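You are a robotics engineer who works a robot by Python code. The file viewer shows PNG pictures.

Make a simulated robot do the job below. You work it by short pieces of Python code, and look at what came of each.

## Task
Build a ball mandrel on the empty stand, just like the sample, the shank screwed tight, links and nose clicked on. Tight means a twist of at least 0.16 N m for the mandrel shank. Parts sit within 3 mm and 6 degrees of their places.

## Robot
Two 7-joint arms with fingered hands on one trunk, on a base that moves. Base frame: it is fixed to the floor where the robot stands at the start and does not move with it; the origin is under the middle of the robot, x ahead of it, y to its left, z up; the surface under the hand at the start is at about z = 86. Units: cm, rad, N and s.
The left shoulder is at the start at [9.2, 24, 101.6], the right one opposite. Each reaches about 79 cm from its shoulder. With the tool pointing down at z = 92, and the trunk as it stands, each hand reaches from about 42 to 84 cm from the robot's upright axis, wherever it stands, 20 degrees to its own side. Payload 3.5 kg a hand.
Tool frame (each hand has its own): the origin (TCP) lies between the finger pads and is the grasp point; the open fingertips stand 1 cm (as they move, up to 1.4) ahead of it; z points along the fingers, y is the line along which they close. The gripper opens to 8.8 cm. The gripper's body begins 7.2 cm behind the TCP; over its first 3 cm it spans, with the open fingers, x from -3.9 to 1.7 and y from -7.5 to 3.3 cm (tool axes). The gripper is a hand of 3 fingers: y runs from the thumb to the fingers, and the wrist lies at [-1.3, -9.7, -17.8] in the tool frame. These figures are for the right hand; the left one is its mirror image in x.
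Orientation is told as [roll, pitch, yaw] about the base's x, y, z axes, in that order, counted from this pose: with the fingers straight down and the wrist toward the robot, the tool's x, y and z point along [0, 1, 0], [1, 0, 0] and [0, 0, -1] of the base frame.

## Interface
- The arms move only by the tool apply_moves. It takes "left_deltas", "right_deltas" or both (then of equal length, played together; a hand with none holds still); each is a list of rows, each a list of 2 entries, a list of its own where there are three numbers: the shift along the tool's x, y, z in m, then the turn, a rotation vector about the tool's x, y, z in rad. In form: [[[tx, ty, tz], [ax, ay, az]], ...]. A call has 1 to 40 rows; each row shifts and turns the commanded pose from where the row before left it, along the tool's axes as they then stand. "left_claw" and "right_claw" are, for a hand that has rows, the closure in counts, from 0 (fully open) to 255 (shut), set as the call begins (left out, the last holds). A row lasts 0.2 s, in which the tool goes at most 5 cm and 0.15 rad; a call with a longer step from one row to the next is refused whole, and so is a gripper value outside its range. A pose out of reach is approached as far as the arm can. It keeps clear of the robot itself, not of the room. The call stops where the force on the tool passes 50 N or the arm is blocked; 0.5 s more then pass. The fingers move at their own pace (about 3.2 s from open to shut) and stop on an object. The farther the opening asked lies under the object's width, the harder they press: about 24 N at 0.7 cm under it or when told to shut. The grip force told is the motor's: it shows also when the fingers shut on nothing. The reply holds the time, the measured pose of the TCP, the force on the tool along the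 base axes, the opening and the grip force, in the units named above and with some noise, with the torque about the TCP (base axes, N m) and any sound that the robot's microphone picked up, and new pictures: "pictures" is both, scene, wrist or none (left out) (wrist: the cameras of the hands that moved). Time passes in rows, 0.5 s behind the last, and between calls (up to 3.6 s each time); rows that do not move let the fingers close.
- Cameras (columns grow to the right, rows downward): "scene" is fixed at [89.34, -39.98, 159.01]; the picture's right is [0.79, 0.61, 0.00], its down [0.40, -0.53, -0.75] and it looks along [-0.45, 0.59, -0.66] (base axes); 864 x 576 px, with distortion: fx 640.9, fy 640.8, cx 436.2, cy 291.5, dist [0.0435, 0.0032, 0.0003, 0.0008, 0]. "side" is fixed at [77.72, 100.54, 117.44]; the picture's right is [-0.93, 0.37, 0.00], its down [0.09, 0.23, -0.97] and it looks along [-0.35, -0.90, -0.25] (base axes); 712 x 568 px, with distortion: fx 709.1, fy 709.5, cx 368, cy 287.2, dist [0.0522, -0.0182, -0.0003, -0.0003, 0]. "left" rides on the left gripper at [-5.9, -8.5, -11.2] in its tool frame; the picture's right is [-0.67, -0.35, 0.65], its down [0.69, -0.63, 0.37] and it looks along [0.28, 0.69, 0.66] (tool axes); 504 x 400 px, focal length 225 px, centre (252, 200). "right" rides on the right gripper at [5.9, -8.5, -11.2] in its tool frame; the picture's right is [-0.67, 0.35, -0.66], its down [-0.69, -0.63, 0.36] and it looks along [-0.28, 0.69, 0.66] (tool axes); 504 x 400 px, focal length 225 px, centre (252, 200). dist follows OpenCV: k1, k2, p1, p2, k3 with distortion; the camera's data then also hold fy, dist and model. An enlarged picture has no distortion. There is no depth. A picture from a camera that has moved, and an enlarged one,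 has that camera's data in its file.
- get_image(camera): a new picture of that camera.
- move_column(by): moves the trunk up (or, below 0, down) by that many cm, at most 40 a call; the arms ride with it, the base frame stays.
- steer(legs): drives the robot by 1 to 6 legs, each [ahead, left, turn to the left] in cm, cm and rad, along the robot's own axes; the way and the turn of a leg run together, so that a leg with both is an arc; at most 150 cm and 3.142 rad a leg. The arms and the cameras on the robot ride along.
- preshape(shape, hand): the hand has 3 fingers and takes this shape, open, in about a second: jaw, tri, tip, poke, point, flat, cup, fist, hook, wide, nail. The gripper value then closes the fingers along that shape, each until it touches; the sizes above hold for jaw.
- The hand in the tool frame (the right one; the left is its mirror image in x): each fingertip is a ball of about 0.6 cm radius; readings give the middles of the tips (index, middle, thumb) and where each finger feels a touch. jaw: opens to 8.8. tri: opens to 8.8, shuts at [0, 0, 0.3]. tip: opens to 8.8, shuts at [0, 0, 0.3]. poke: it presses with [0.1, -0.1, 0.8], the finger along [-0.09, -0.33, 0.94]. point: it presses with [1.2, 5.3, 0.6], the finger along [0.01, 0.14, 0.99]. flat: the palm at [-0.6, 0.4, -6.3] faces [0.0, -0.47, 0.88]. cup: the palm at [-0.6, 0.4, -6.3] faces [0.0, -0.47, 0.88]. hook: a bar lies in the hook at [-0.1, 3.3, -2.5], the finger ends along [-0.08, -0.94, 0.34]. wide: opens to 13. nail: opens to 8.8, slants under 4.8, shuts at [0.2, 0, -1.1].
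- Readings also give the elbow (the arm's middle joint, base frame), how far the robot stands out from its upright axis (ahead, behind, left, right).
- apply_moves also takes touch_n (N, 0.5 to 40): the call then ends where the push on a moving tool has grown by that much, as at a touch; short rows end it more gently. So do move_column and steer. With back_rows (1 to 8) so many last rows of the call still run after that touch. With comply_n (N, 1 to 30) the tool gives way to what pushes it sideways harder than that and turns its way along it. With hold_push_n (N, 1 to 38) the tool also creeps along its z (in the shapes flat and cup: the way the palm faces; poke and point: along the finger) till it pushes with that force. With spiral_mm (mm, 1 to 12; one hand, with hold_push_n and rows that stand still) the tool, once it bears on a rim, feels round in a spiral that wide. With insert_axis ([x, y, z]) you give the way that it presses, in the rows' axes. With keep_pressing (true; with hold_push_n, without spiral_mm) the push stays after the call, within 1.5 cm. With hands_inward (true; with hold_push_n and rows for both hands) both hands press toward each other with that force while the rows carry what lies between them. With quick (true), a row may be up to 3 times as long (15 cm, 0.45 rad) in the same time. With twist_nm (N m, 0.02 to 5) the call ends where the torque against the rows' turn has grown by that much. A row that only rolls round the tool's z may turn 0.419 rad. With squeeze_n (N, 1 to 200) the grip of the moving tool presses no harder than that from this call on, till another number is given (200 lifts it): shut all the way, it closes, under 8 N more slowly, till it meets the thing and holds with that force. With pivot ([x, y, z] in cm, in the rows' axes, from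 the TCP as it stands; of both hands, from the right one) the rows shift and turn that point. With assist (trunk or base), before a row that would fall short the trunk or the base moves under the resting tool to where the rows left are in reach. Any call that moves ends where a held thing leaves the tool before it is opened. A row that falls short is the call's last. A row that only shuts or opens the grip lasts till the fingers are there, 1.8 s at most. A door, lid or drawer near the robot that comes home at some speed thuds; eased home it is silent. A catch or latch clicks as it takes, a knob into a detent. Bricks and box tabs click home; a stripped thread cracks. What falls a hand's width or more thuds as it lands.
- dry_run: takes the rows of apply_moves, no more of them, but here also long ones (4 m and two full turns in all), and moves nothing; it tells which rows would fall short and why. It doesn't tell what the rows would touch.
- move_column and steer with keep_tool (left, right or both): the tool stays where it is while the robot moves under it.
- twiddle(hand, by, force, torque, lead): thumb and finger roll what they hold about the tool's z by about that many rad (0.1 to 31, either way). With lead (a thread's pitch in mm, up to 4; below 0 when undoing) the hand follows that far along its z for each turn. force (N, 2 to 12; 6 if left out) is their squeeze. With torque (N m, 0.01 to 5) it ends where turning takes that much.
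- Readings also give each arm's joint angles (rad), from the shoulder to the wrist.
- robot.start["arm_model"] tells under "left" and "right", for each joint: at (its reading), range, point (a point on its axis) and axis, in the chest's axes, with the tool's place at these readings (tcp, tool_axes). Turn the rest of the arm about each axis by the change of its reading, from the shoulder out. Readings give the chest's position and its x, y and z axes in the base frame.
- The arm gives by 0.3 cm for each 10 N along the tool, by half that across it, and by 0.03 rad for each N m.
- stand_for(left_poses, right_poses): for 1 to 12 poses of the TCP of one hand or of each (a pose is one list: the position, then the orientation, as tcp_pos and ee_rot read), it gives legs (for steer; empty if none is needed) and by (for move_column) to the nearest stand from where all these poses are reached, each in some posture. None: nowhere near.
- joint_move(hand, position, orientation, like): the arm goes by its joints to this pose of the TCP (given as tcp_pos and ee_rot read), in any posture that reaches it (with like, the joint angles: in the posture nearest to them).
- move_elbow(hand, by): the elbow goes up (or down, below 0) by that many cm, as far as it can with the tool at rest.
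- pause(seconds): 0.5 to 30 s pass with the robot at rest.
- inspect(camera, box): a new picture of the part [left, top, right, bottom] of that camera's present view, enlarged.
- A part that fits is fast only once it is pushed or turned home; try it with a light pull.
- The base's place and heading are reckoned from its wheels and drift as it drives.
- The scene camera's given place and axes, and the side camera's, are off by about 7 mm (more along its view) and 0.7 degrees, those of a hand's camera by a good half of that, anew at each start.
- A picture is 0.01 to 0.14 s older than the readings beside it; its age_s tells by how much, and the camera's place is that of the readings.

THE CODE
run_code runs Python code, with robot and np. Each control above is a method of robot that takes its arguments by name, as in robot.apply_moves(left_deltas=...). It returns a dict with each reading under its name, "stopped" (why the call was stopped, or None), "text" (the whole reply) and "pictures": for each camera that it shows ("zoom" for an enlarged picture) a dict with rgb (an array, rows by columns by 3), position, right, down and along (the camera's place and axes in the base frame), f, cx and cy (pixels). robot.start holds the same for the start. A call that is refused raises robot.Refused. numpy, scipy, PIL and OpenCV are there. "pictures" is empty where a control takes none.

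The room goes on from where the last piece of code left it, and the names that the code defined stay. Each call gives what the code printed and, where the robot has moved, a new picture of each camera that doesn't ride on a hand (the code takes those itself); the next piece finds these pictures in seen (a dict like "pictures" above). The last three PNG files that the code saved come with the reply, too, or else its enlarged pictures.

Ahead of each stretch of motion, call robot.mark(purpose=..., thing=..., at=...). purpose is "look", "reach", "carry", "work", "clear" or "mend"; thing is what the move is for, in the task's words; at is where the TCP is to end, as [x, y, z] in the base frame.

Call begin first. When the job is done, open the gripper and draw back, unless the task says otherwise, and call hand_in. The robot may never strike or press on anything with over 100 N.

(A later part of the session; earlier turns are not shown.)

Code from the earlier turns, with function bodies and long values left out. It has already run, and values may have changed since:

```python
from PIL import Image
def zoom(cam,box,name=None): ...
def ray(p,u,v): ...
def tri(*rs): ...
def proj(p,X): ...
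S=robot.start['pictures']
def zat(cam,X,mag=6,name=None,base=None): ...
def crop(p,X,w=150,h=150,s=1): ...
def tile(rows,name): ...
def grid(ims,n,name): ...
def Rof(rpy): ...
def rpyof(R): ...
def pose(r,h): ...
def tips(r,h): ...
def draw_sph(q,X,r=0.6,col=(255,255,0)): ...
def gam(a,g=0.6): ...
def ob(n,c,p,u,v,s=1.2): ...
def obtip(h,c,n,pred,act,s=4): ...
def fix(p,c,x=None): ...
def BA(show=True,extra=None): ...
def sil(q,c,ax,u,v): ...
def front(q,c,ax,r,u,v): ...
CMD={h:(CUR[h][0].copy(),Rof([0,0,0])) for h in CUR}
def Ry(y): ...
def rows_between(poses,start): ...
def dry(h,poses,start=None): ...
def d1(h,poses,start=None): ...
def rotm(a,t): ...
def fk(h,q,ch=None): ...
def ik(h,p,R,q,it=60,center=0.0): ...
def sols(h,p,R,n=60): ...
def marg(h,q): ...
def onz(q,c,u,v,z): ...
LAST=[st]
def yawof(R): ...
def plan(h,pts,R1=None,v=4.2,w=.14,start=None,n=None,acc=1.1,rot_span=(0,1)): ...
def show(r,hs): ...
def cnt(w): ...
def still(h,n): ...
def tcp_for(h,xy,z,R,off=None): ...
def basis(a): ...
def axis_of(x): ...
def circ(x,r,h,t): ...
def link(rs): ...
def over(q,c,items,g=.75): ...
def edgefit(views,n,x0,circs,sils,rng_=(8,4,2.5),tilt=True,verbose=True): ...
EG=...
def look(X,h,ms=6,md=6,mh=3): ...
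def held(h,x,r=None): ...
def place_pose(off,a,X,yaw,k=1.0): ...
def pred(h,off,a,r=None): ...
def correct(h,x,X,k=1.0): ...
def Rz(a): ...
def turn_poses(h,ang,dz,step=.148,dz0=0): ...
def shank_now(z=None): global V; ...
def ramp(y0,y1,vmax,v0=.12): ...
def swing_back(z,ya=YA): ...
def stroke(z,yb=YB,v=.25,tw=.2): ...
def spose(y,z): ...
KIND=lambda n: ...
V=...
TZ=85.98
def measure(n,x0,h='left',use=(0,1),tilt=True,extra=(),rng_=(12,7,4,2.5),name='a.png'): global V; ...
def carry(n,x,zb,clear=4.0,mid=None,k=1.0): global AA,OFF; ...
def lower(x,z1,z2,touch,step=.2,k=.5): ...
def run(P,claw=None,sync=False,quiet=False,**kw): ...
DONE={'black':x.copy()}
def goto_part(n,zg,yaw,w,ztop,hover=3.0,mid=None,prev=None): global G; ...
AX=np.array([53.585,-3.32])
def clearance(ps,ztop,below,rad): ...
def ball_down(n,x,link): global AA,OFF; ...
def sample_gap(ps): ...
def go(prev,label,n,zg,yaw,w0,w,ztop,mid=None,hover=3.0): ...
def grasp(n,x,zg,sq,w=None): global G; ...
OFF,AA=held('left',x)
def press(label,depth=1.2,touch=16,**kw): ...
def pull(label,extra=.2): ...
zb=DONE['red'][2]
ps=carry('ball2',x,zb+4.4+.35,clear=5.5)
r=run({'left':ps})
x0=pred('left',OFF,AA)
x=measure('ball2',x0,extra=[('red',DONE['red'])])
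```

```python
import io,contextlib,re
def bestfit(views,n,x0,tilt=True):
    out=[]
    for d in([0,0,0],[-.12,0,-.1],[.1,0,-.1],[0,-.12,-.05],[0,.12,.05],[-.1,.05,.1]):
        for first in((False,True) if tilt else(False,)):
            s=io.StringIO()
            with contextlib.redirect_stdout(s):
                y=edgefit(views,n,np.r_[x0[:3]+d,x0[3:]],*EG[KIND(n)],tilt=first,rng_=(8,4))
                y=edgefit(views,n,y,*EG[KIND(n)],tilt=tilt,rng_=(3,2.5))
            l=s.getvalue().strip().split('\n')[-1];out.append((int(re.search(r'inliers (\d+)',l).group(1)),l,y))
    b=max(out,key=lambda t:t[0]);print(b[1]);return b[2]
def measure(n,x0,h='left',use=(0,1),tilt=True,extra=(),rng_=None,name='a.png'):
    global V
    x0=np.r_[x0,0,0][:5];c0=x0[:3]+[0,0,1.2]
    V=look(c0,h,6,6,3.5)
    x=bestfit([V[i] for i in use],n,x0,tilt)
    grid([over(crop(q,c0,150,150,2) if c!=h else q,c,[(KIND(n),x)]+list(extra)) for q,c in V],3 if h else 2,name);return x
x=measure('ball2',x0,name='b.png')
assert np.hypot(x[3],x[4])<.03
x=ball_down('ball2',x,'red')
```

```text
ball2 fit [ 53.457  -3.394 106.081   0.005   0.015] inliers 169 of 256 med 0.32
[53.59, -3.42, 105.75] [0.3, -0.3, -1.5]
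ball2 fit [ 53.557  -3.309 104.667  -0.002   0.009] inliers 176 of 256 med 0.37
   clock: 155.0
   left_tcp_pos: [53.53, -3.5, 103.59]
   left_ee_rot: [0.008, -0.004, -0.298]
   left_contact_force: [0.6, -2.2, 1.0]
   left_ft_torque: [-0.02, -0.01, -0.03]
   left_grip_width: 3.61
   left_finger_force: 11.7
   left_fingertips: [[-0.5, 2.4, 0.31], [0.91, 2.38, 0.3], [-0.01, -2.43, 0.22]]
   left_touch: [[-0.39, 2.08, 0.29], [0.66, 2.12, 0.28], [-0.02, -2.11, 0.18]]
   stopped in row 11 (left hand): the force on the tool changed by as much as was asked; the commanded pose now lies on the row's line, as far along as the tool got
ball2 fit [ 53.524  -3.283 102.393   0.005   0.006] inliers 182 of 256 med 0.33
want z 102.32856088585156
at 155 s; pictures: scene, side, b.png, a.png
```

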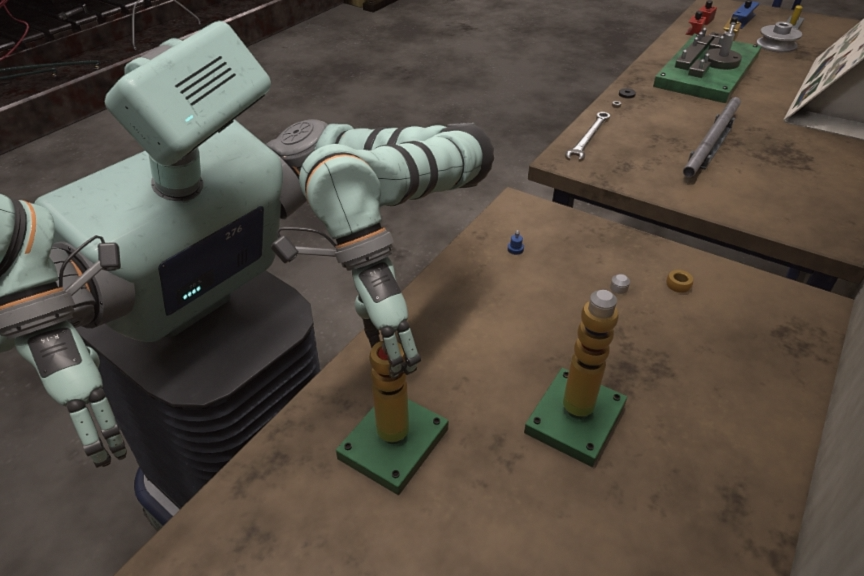

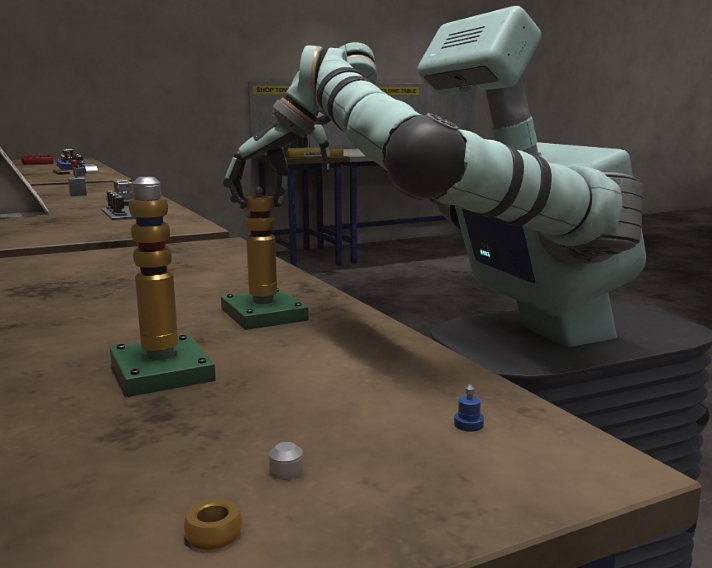

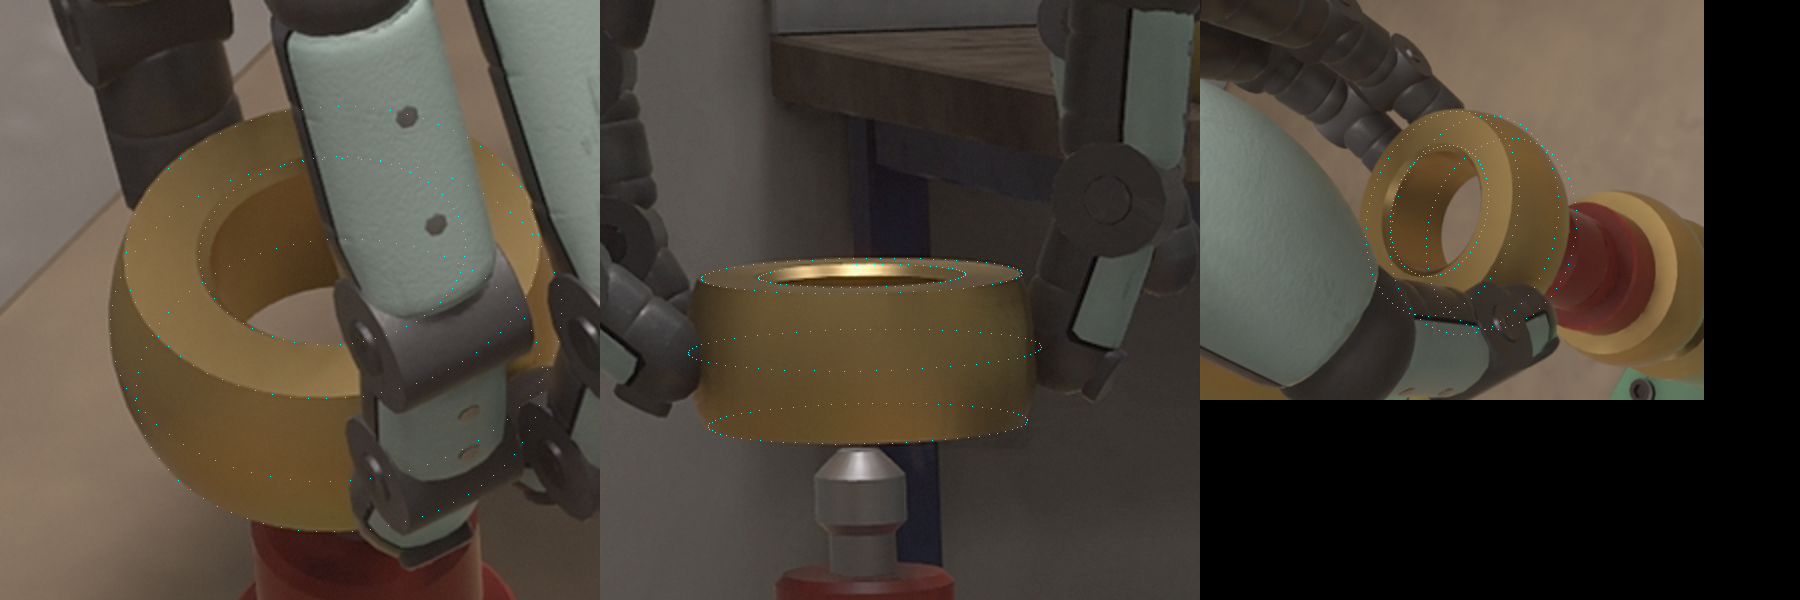

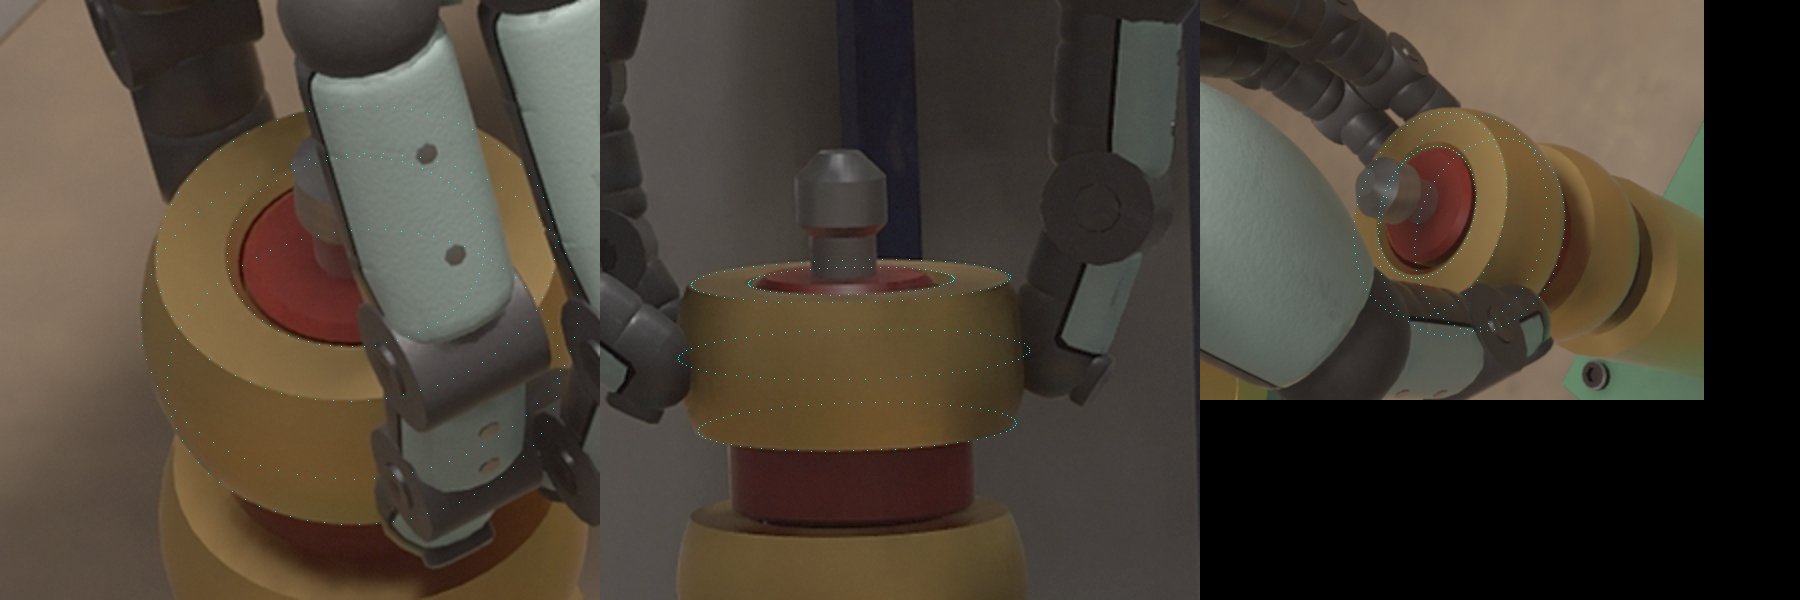

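```python
DONE['ball2']=x.copy()
def roundtrip(n,zg,yaw,ztop,mid=None):
    with contextlib.redirect_stdout(io.StringIO()):
        try: ps=goto_part(n,zg,yaw,5,ztop,4,mid)
        except AssertionError: return 'no way out'
    ps=ps[::2]+[(G,Ry(yaw))];return d1('left',ps+[(p+[0,0,3],R) for p,R in ps[::-1]])
ok={y:roundtrip('blue',TZ+2.15,y,111.5) for y in(0,.2,-.2)};print(ok)
y=[k for k in ok if ok[k].startswith('every')][0]
x=go('second ball','blue link','blue',TZ+2.15,y,5.6,5.6,111.5,hover=4)
print(LAST[-1]['left_joint angles'])
```

```text
{0: 'every row is in reach', 0.2: 'every row is in reach', -0.2: 'every row is in reach'}
blue fit [43.519 42.497 86.    -0.    -0.   ] inliers 284 of 312 med 0.28
18 every row is in reach
sample gap 13.1
None 5.55 None
   clock: 160.6
   left_tcp_pos: [43.6, 42.53, 92.03]
   left_ee_rot: [-0.001, -0.001, -0.004]
   left_contact_force: [0.3, 0.1, 0.1]
   left_ft_torque: [0.01, -0.01, 0.01]
   left_grip_width: 5.62
   left_finger_force: 0.1
   left_fingertips: [[-0.51, 3.39, 0.3], [0.9, 3.4, 0.31], [0.0, -3.53, 0.34]]
[43.519 42.417 92.13 ] [6.03, 50.01, 115.2]
blue fit [43.517 42.497 85.999 -0.    -0.   ] inliers 278 of 312 med 0.47
[1.45, 2.306, -1.215, 2.258, 1.909, -0.86, 0.689]
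at 161 s; pictures: scene, side, b.png, a.png
```

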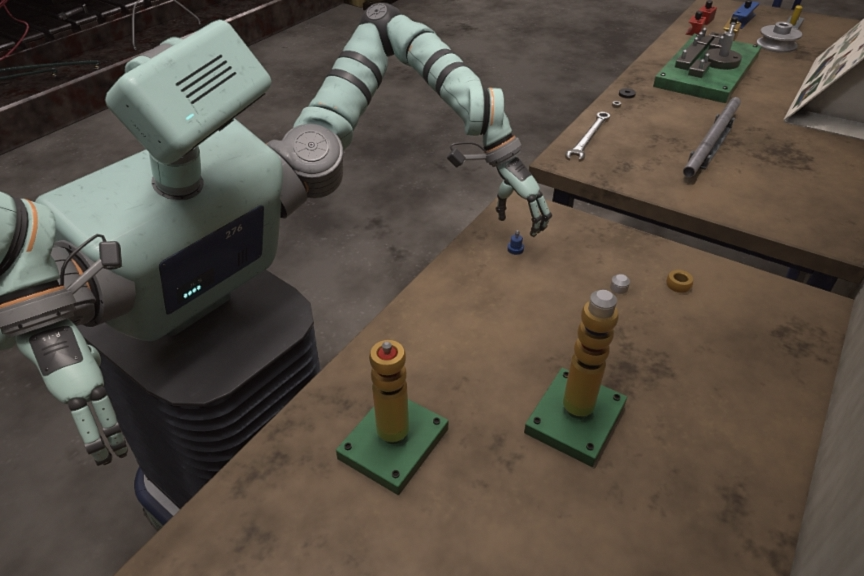

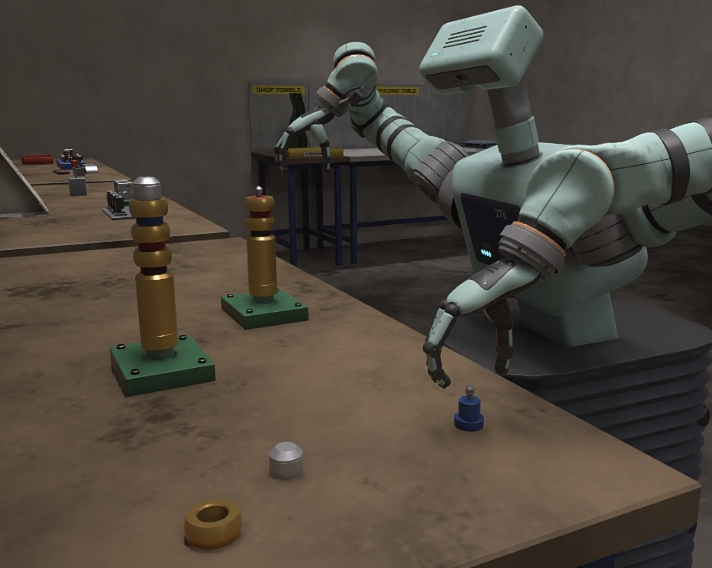

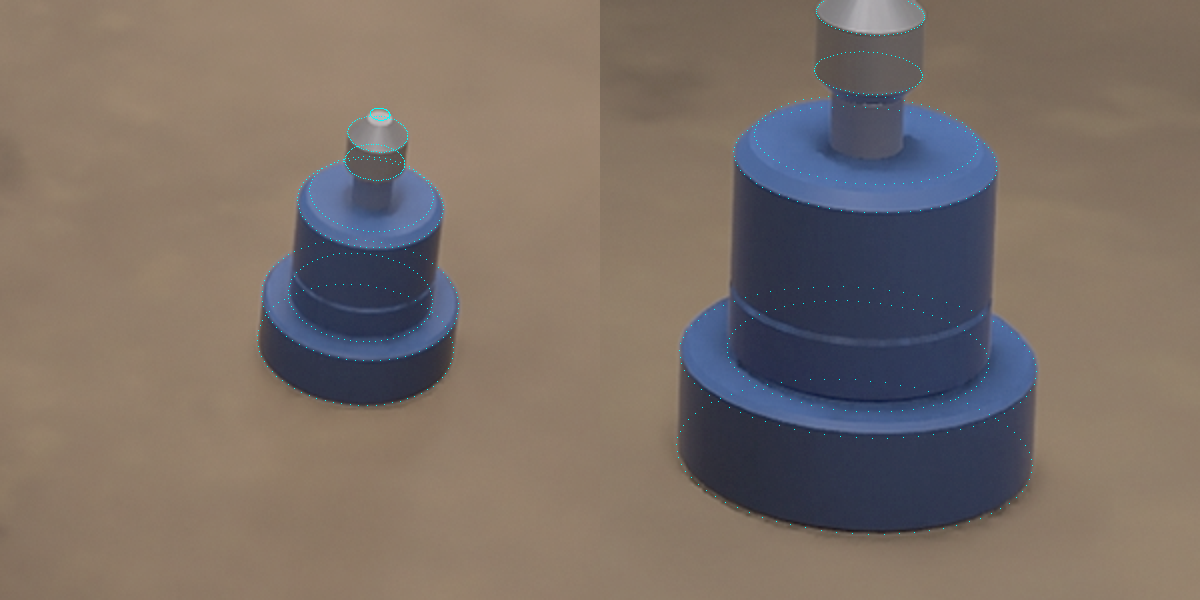

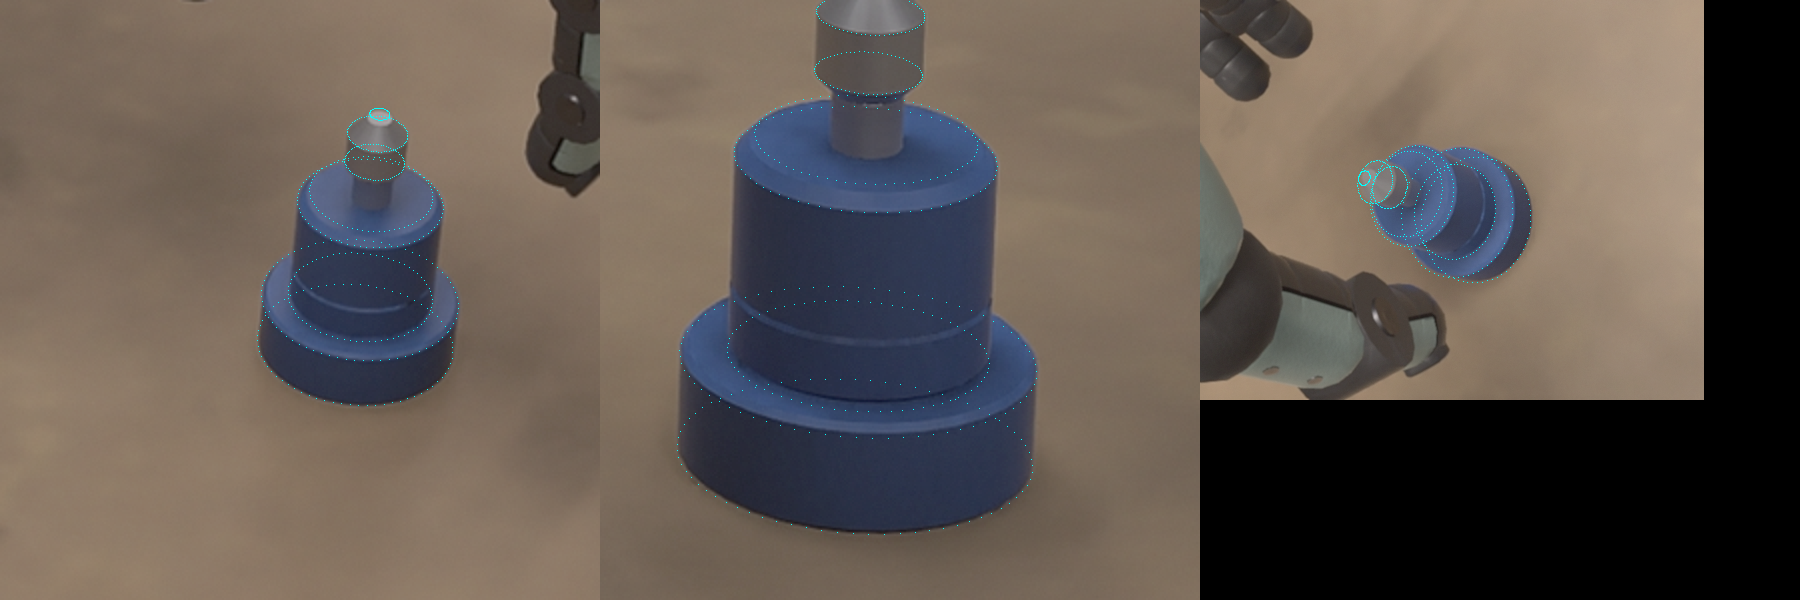

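```python
x=grasp('blue',x,TZ+2.15,11,4.0)
r=LAST[-1]
assert np.hypot(x[3],x[4])<.06 and 1.1<r['left_grip_width']<2.1 and r['left_finger_force']>6
ZTOP=DONE['red'][2]+2.9
xb=x.copy();xb[0]-=.12   # the part has arrived about 1.5 mm short in x each time
ps=carry('blue',xb,ZTOP+1.5+.6,clear=5.5);print('clear',clearance(ps,ZTOP+1.5,2.1,3.5),sample_gap(ps))
assert clearance(ps,ZTOP+1.5,2.1,3.5)>.8 and sample_gap(ps)>3
robot.mark(purpose='carry',thing='blue link',at=[*AX,ZTOP+2.1])
r=run({'left':ps})
x0=pred('left',OFF,AA);print(x0,CMD['left'][0])
x=measure('blue',x0,extra=[('red',DONE['red'])])
```

```text
None [43.53, 42.21, 88.14] [43.517 42.417 88.13 ] [0.1, -0.8, 0.3]
blue fit [43.516 42.496 85.999  0.    -0.   ] inliers 259 of 312 med 0.49
   clock: 163.9
   left_tcp_pos: [43.54, 42.21, 88.13]
   left_ee_rot: [-0.001, -0.003, -0.004]
   left_contact_force: [0.4, 0.5, 1.1]
   left_mean force: [0.17, -0.05, 0.19]
   left_ft_torque: [0.0, -0.02, 0.03]
   left_grip_width: 1.56
   left_finger_force: 7.9
   left_fingertips: [[-0.5, 1.22, 0.31], [1.03, 1.25, 0.32], [0.0, -1.58, 0.23]]
   left_touch: [[-0.28, 0.82, 0.26], [0.74, 0.7, 0.39], [0.13, -1.2, 0.2]]
blue fit [43.333 42.582 85.993 -0.003 -0.009] inliers 257 of 312 med 0.38
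in hand [ 0.373 -0.335  2.135] [-0.01 -0.   -1.  ]
18 every row is in reach
clear 2.38 13.0
   clock: 168.6
   left_tcp_pos: [53.65, -3.62, 108.65]
   left_ee_rot: [-0.012, 0.004, -0.299]
   left_contact_force: [0.0, -0.3, -1.4]
   left_ft_torque: [-0.01, -0.02, -0.03]
   left_grip_width: 1.54
   left_finger_force: 10.7
   left_fingertips: [[-0.54, 1.08, 0.26], [0.92, 1.18, 0.36], [0.0, -1.58, 0.23]]
   left_touch: [[-0.21, 0.76, 0.37], [0.8, 0.98, 0.3], [0.14, -1.11, 0.17]]
[ 53.424  -3.187 106.512   0.004   0.001] [ 53.802  -3.755 108.567]
blue fit [ 53.49   -3.339 106.468   0.017   0.003] inliers 168 of 312 med 0.52
at 169 s; pictures: scene, side, a.png
```

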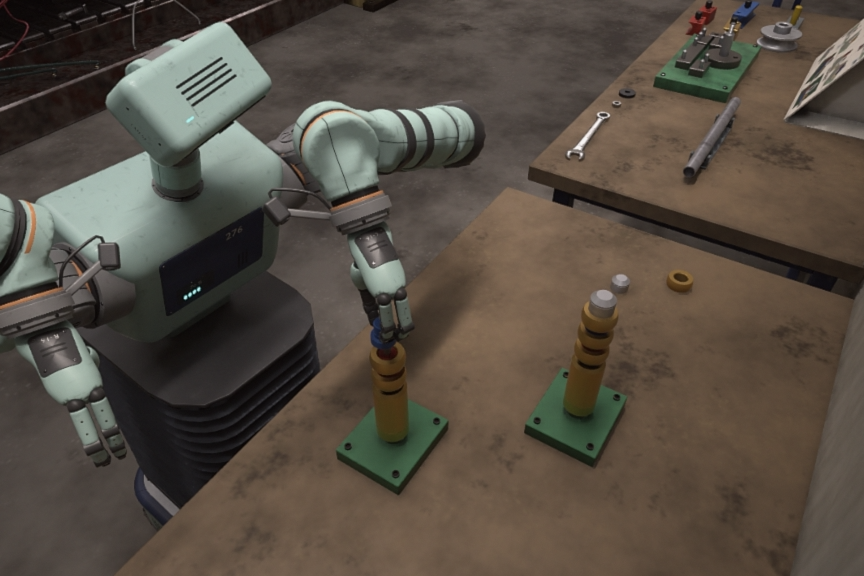

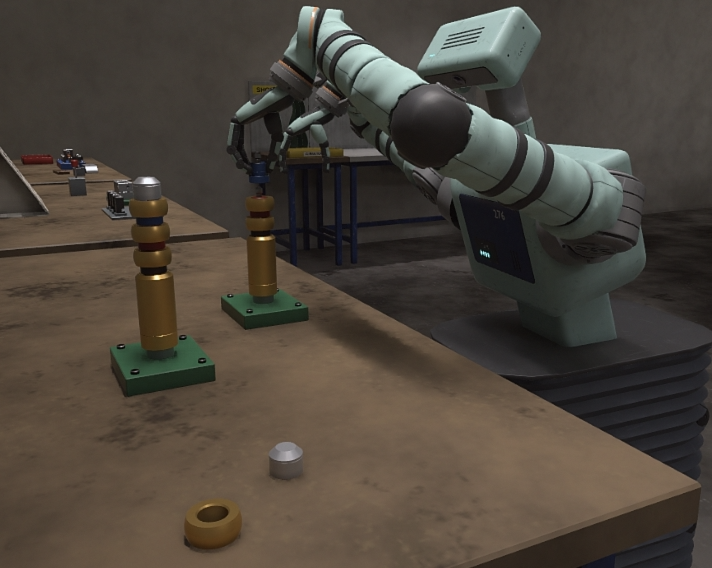

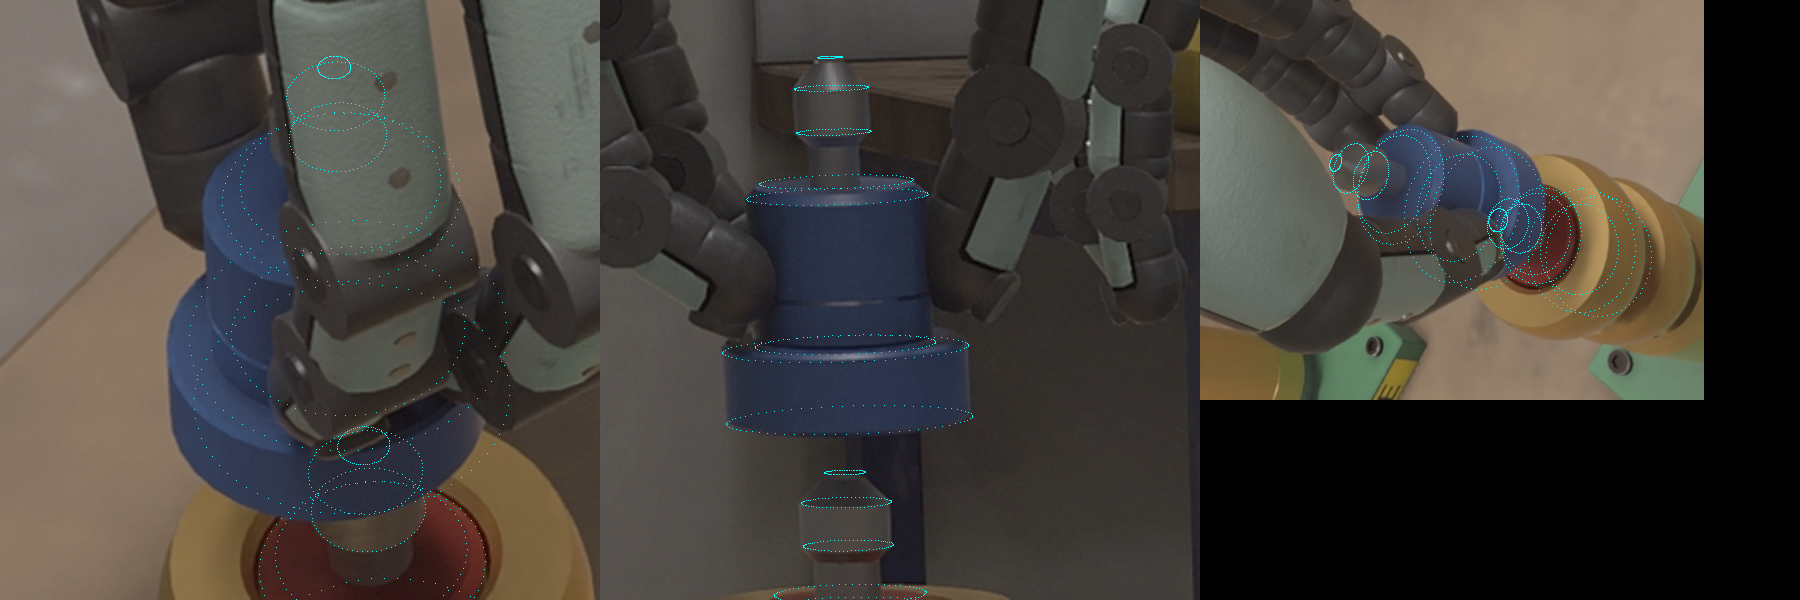

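```python
def bestfit(views,n,x0,tilt=True):
    out=[];dv=x0[:3]-S['side']['position'];dv/=np.linalg.norm(dv)
    ds=[np.array(d) for d in([0,0,0],[-.12,0,-.1],[.1,0,-.1],[-.1,.05,.1])]+[dv*a for a in(-.45,-.3,-.15,.15,.3,.45,.6)]
    for d in ds:
        for first in((False,True) if tilt else(False,)):
            s=io.StringIO()
            with contextlib.redirect_stdout(s):
                y=edgefit(views,n,np.r_[x0[:3]+d,x0[3:]],*EG[KIND(n)],tilt=first,rng_=(8,4))
                y=edgefit(views,n,y,*EG[KIND(n)],tilt=tilt,rng_=(3,2.5))
            l=s.getvalue().strip().split('\n')[-1];out.append((int(re.search(r'inliers (\d+)',l).group(1)),l,y))
    b=max(out,key=lambda t:t[0]);print(b[1]);return b[2]
import time;t=time.time()
x=measure('blue',x,extra=[('red',DONE['red'])]);print(time.time()-t)
```

```text
blue fit [ 53.399  -3.556 106.469   0.024   0.022] inliers 213 of 312 med 0.49
46.80002236366272
at 169 s; pictures: a.png
```

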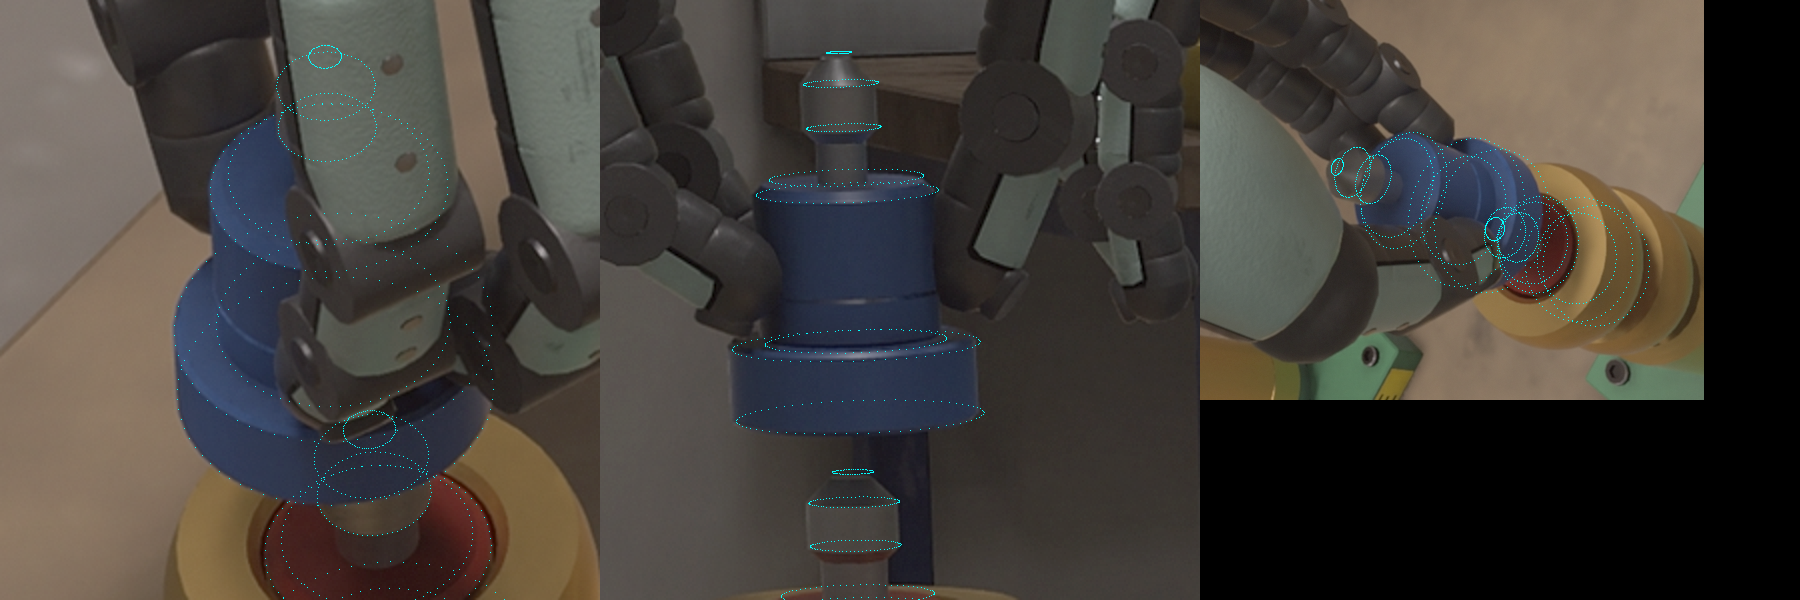

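```python
bestfit_wide=bestfit
def bestfit(views,n,x0,tilt=True):
    out=[];dv=x0[:3]-S['side']['position'];dv/=np.linalg.norm(dv)
    for d in [dv*a for a in(0,-.2,.2,.4)]+[np.array([-.12,0,-.1])]:
        s=io.StringIO()
        with contextlib.redirect_stdout(s):
            y=edgefit(views,n,np.r_[x0[:3]+d,x0[3:]],*EG[KIND(n)],tilt=False,rng_=(8,4))
            y=edgefit(views,n,y,*EG[KIND(n)],tilt=tilt,rng_=(3,2.5))
        l=s.getvalue().strip().split('\n')[-1];m=re.search(r'inliers (\d+) of (\d+)',l);out.append((int(m.group(1)),l,y))
        if int(m.group(1))>.78*int(m.group(2)):break
    b=max(out,key=lambda t:t[0]);print(b[1]);return b[2]
x[0]+=.03
OFF,AA=held('left',x)
r=lower(x,ZTOP+1.6,ZTOP-.2,5)
x0=pred('left',OFF,AA);print(x0,ZTOP,CMD['left'][0])
x=measure('blue',x0)
```

```text
   clock: 171.1
   left_tcp_pos: [53.66, -3.65, 106.51]
   left_ee_rot: [0.002, -0.006, -0.299]
   left_contact_force: [1.2, -0.4, 4.9]
   left_ft_torque: [-0.05, -0.06, 0.02]
   left_grip_width: 1.55
   left_finger_force: 10.8
   left_fingertips: [[-0.54, 1.08, 0.26], [0.92, 1.18, 0.36], [0.0, -1.58, 0.23]]
   left_touch: [[-0.24, 0.81, 0.25], [0.72, 0.98, 0.37], [0.06, -1.22, 0.2]]
[ 53.469  -3.564 104.327   0.01    0.011] 104.32856088585156 [ 53.933  -3.542 106.229]
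blue fit [ 53.583  -3.319 104.401  -0.     -0.009] inliers 197 of 312 med 0.51
at 171 s; pictures: scene, side, a.png
```

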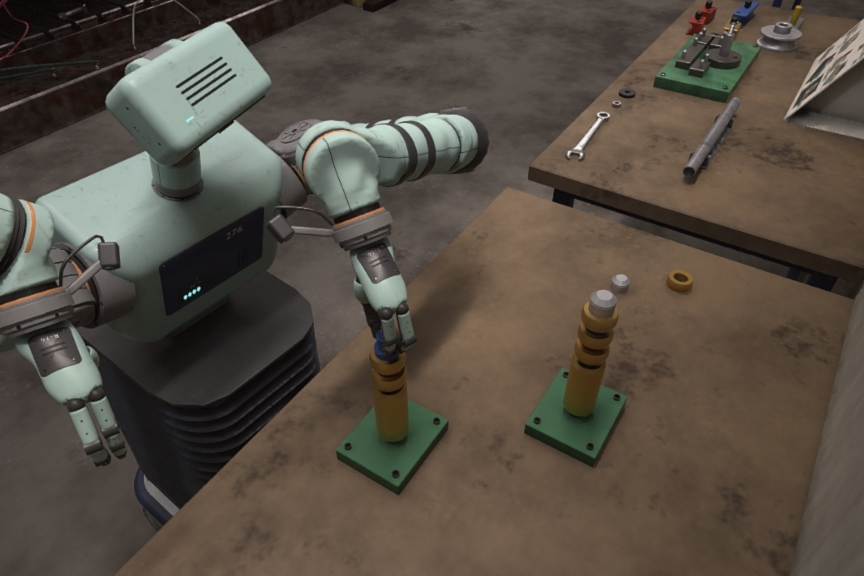

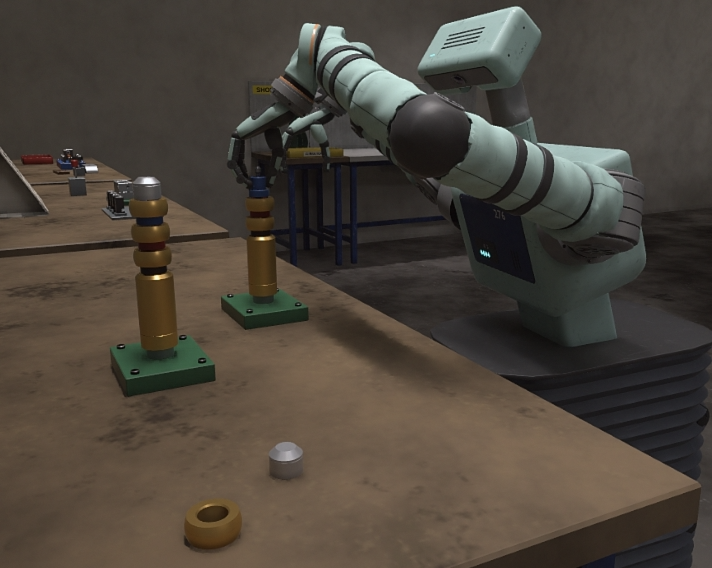

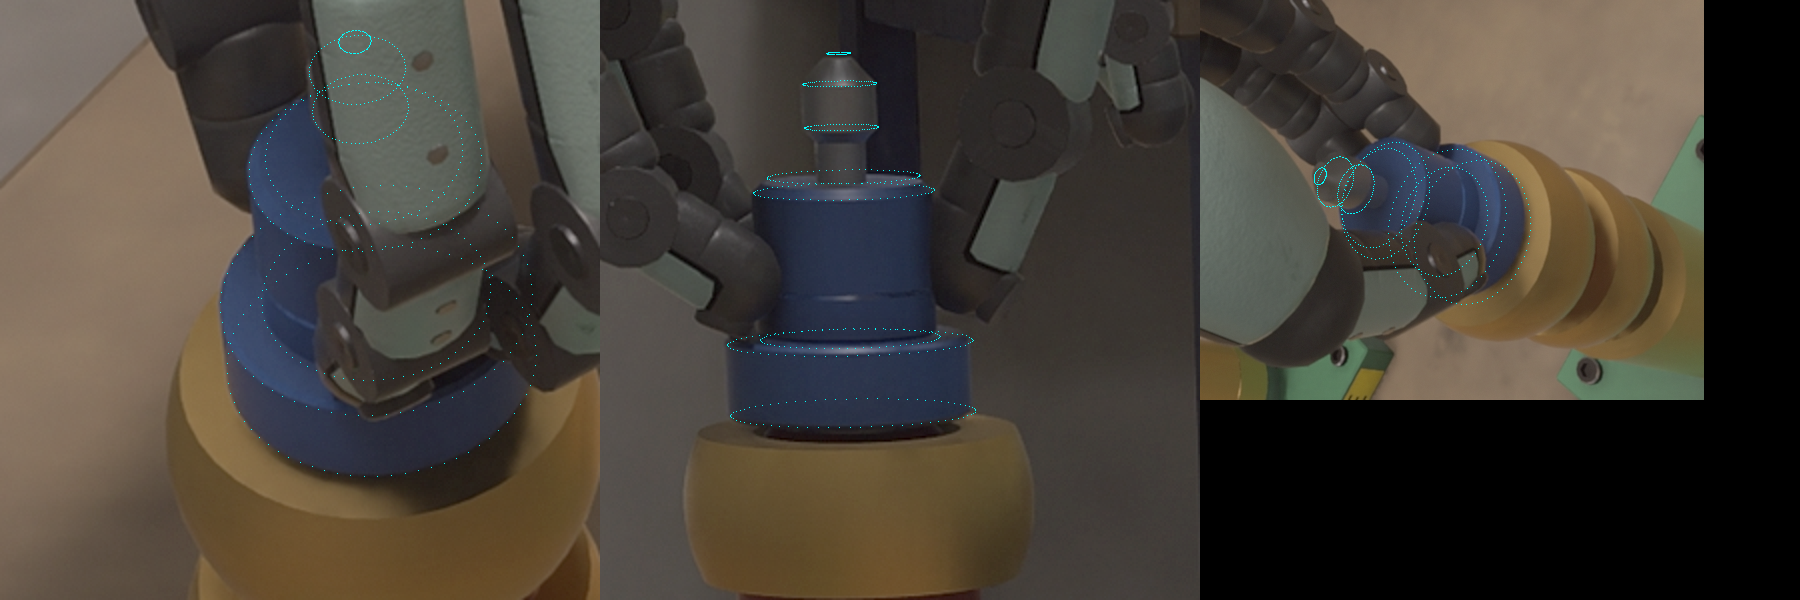

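```python
r=press('blue link',1.05,13);print(CMD['left'][0])
x=measure('blue',x)
if 'snap' in r['text'] or 'click' in r['text']:
    r=pull('blue link',.25);x=measure('blue',x)
```

```text
clock: 173.1
   left_tcp_pos: [53.76, -3.69, 106.42]
   left_ee_rot: [-0.001, -0.011, -0.296]
   left_contact_force: [-0.4, 0.9, 4.0]
   left_ft_torque: [0.01, -0.02, 0.02]
   left_grip_width: 1.45
   left_finger_force: 11.4
   left_fingertips: [[-0.54, 1.08, 0.26], [0.92, 1.18, 0.36], [0.0, -1.58, 0.23]]
   left_touch: [[-0.42, 0.8, 0.41], [0.71, 0.82, 0.33], [0.08, -1.16, 0.31]]
   heard: snap, pop
   stopped in row 8 (left hand): the force on the tool changed by as much as was asked; the commanded pose now lies on the row's line, as far along as the tool got
[ 53.933  -3.542 106.229]
blue fit [ 53.577  -3.293 104.304   0.009  -0.005] inliers 201 of 312 med 0.50
   clock: 173.9
   left_tcp_pos: [53.91, -3.64, 106.32]
   left_ee_rot: [0.0, -0.009, -0.296]
   left_contact_force: [-0.4, -1.0, -4.2]
   left_ft_torque: [0.01, 0.01, 0.01]
   left_grip_width: 1.43
   left_finger_force: 11.3
   left_fingertips: [[-0.54, 1.08, 0.26], [0.92, 1.18, 0.36], [0.0, -1.58, 0.23]]
   left_touch: [[-0.34, 0.79, 0.37], [0.68, 0.91, 0.36], [0.1, -1.21, 0.14]]
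   heard: snap
blue fit [ 53.562  -3.29  104.299   0.01   -0.001] inliers 189 of 312 med 0.44
at 174 s; pictures: scene, side, a.png
```

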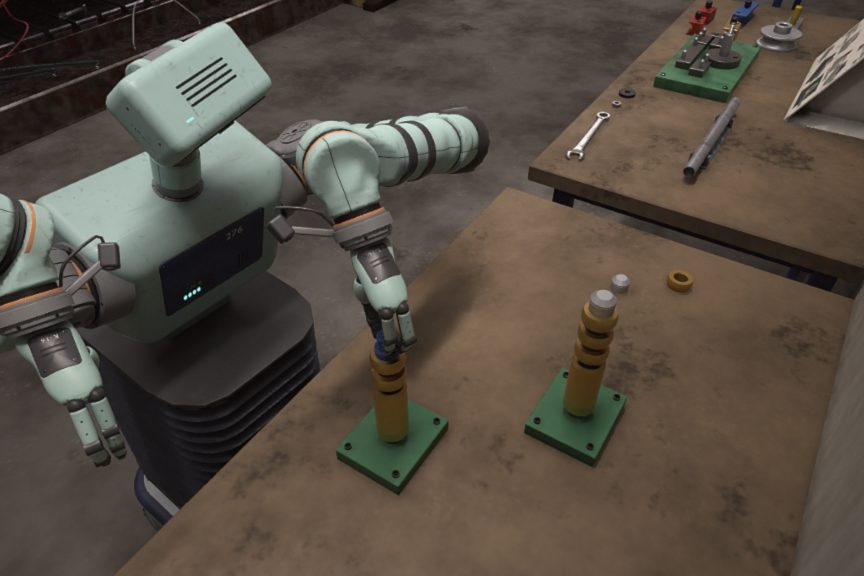

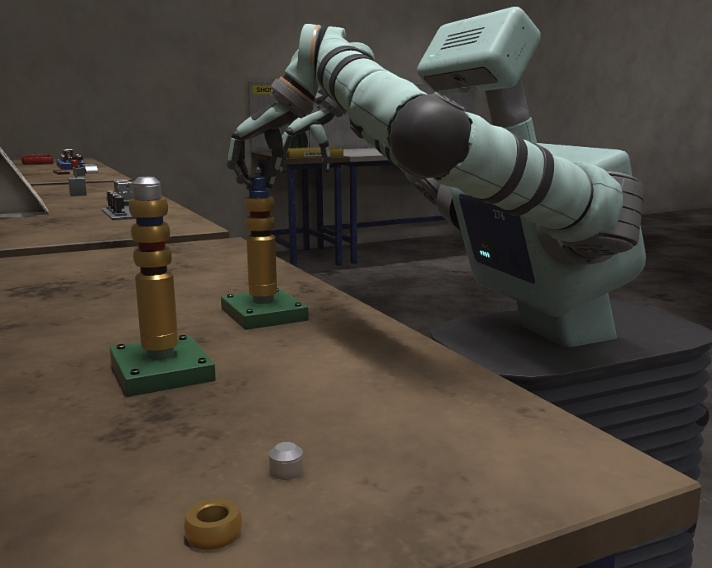

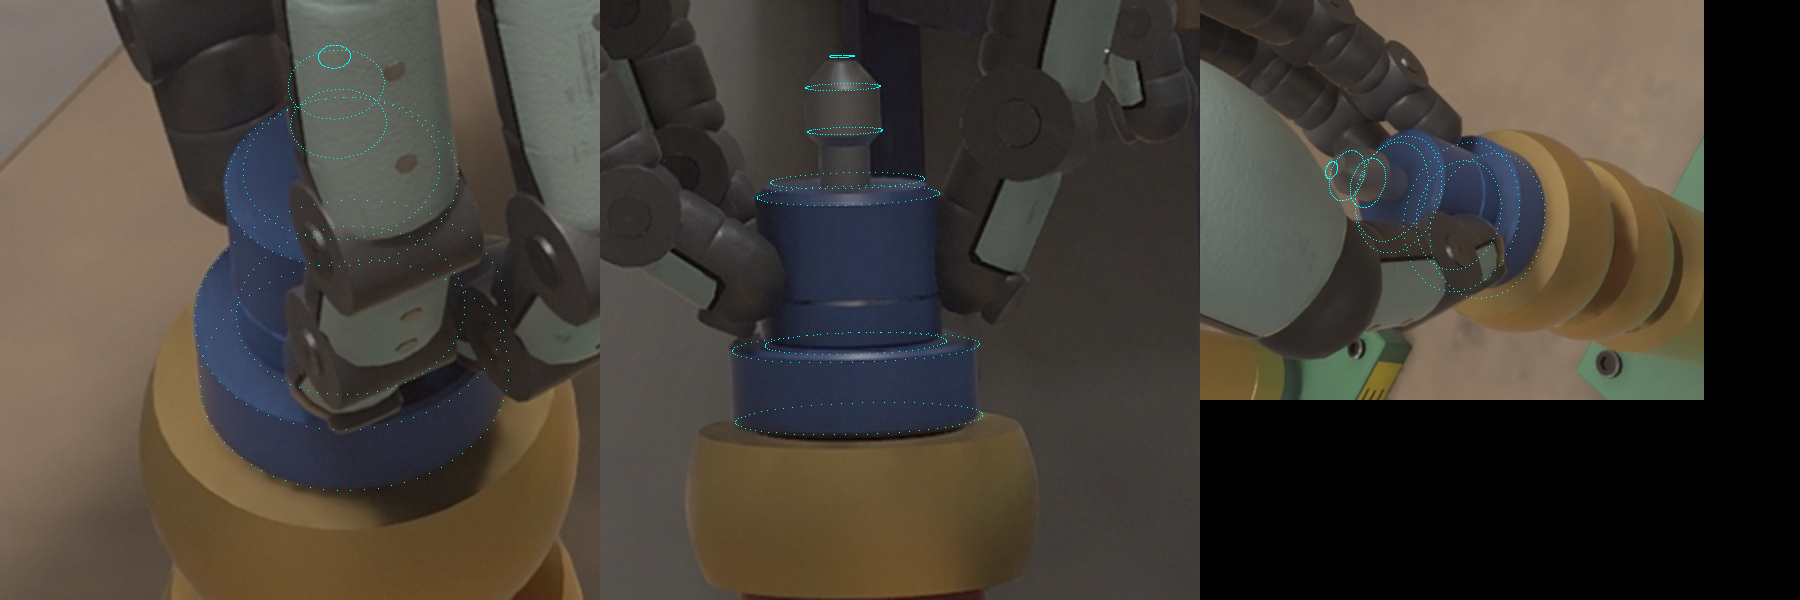

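```python
c,Rc=CMD['left']
robot.mark(purpose='work',thing='blue link',at=(c+[0,0,.16]).tolist())
r=run({'left':[(c+[0,0,d],Rc) for d in(.09,.17,.17,.17,.17)]})
x=measure('blue',x)
a=zat('side',np.r_[AX,102.5],6);Image.fromarray(gam(a['rgb'],.7)).save('b.png')
```

```text
clock: 175.0
   left_tcp_pos: [53.7, -3.49, 106.56]
   left_ee_rot: [0.0, -0.009, -0.296]
   left_contact_force: [-1.8, -1.7, -10.8]
   left_mean force: [-1.27, -1.45, -9.08]
   left_ft_torque: [-0.04, 0.01, 0.0]
   left_grip_width: 1.39
   left_finger_force: 10.9
   left_fingertips: [[-0.54, 1.08, 0.26], [0.92, 1.18, 0.36], [0.0, -1.58, 0.23]]
   left_touch: [[-0.3, 0.79, 0.29], [0.62, 0.79, 0.27], [0.09, -1.11, 0.18]]
blue fit [ 53.561  -3.278 104.297   0.008  -0.002] inliers 188 of 312 med 0.50
at 175 s; pictures: scene, side, a.png, b.png
```

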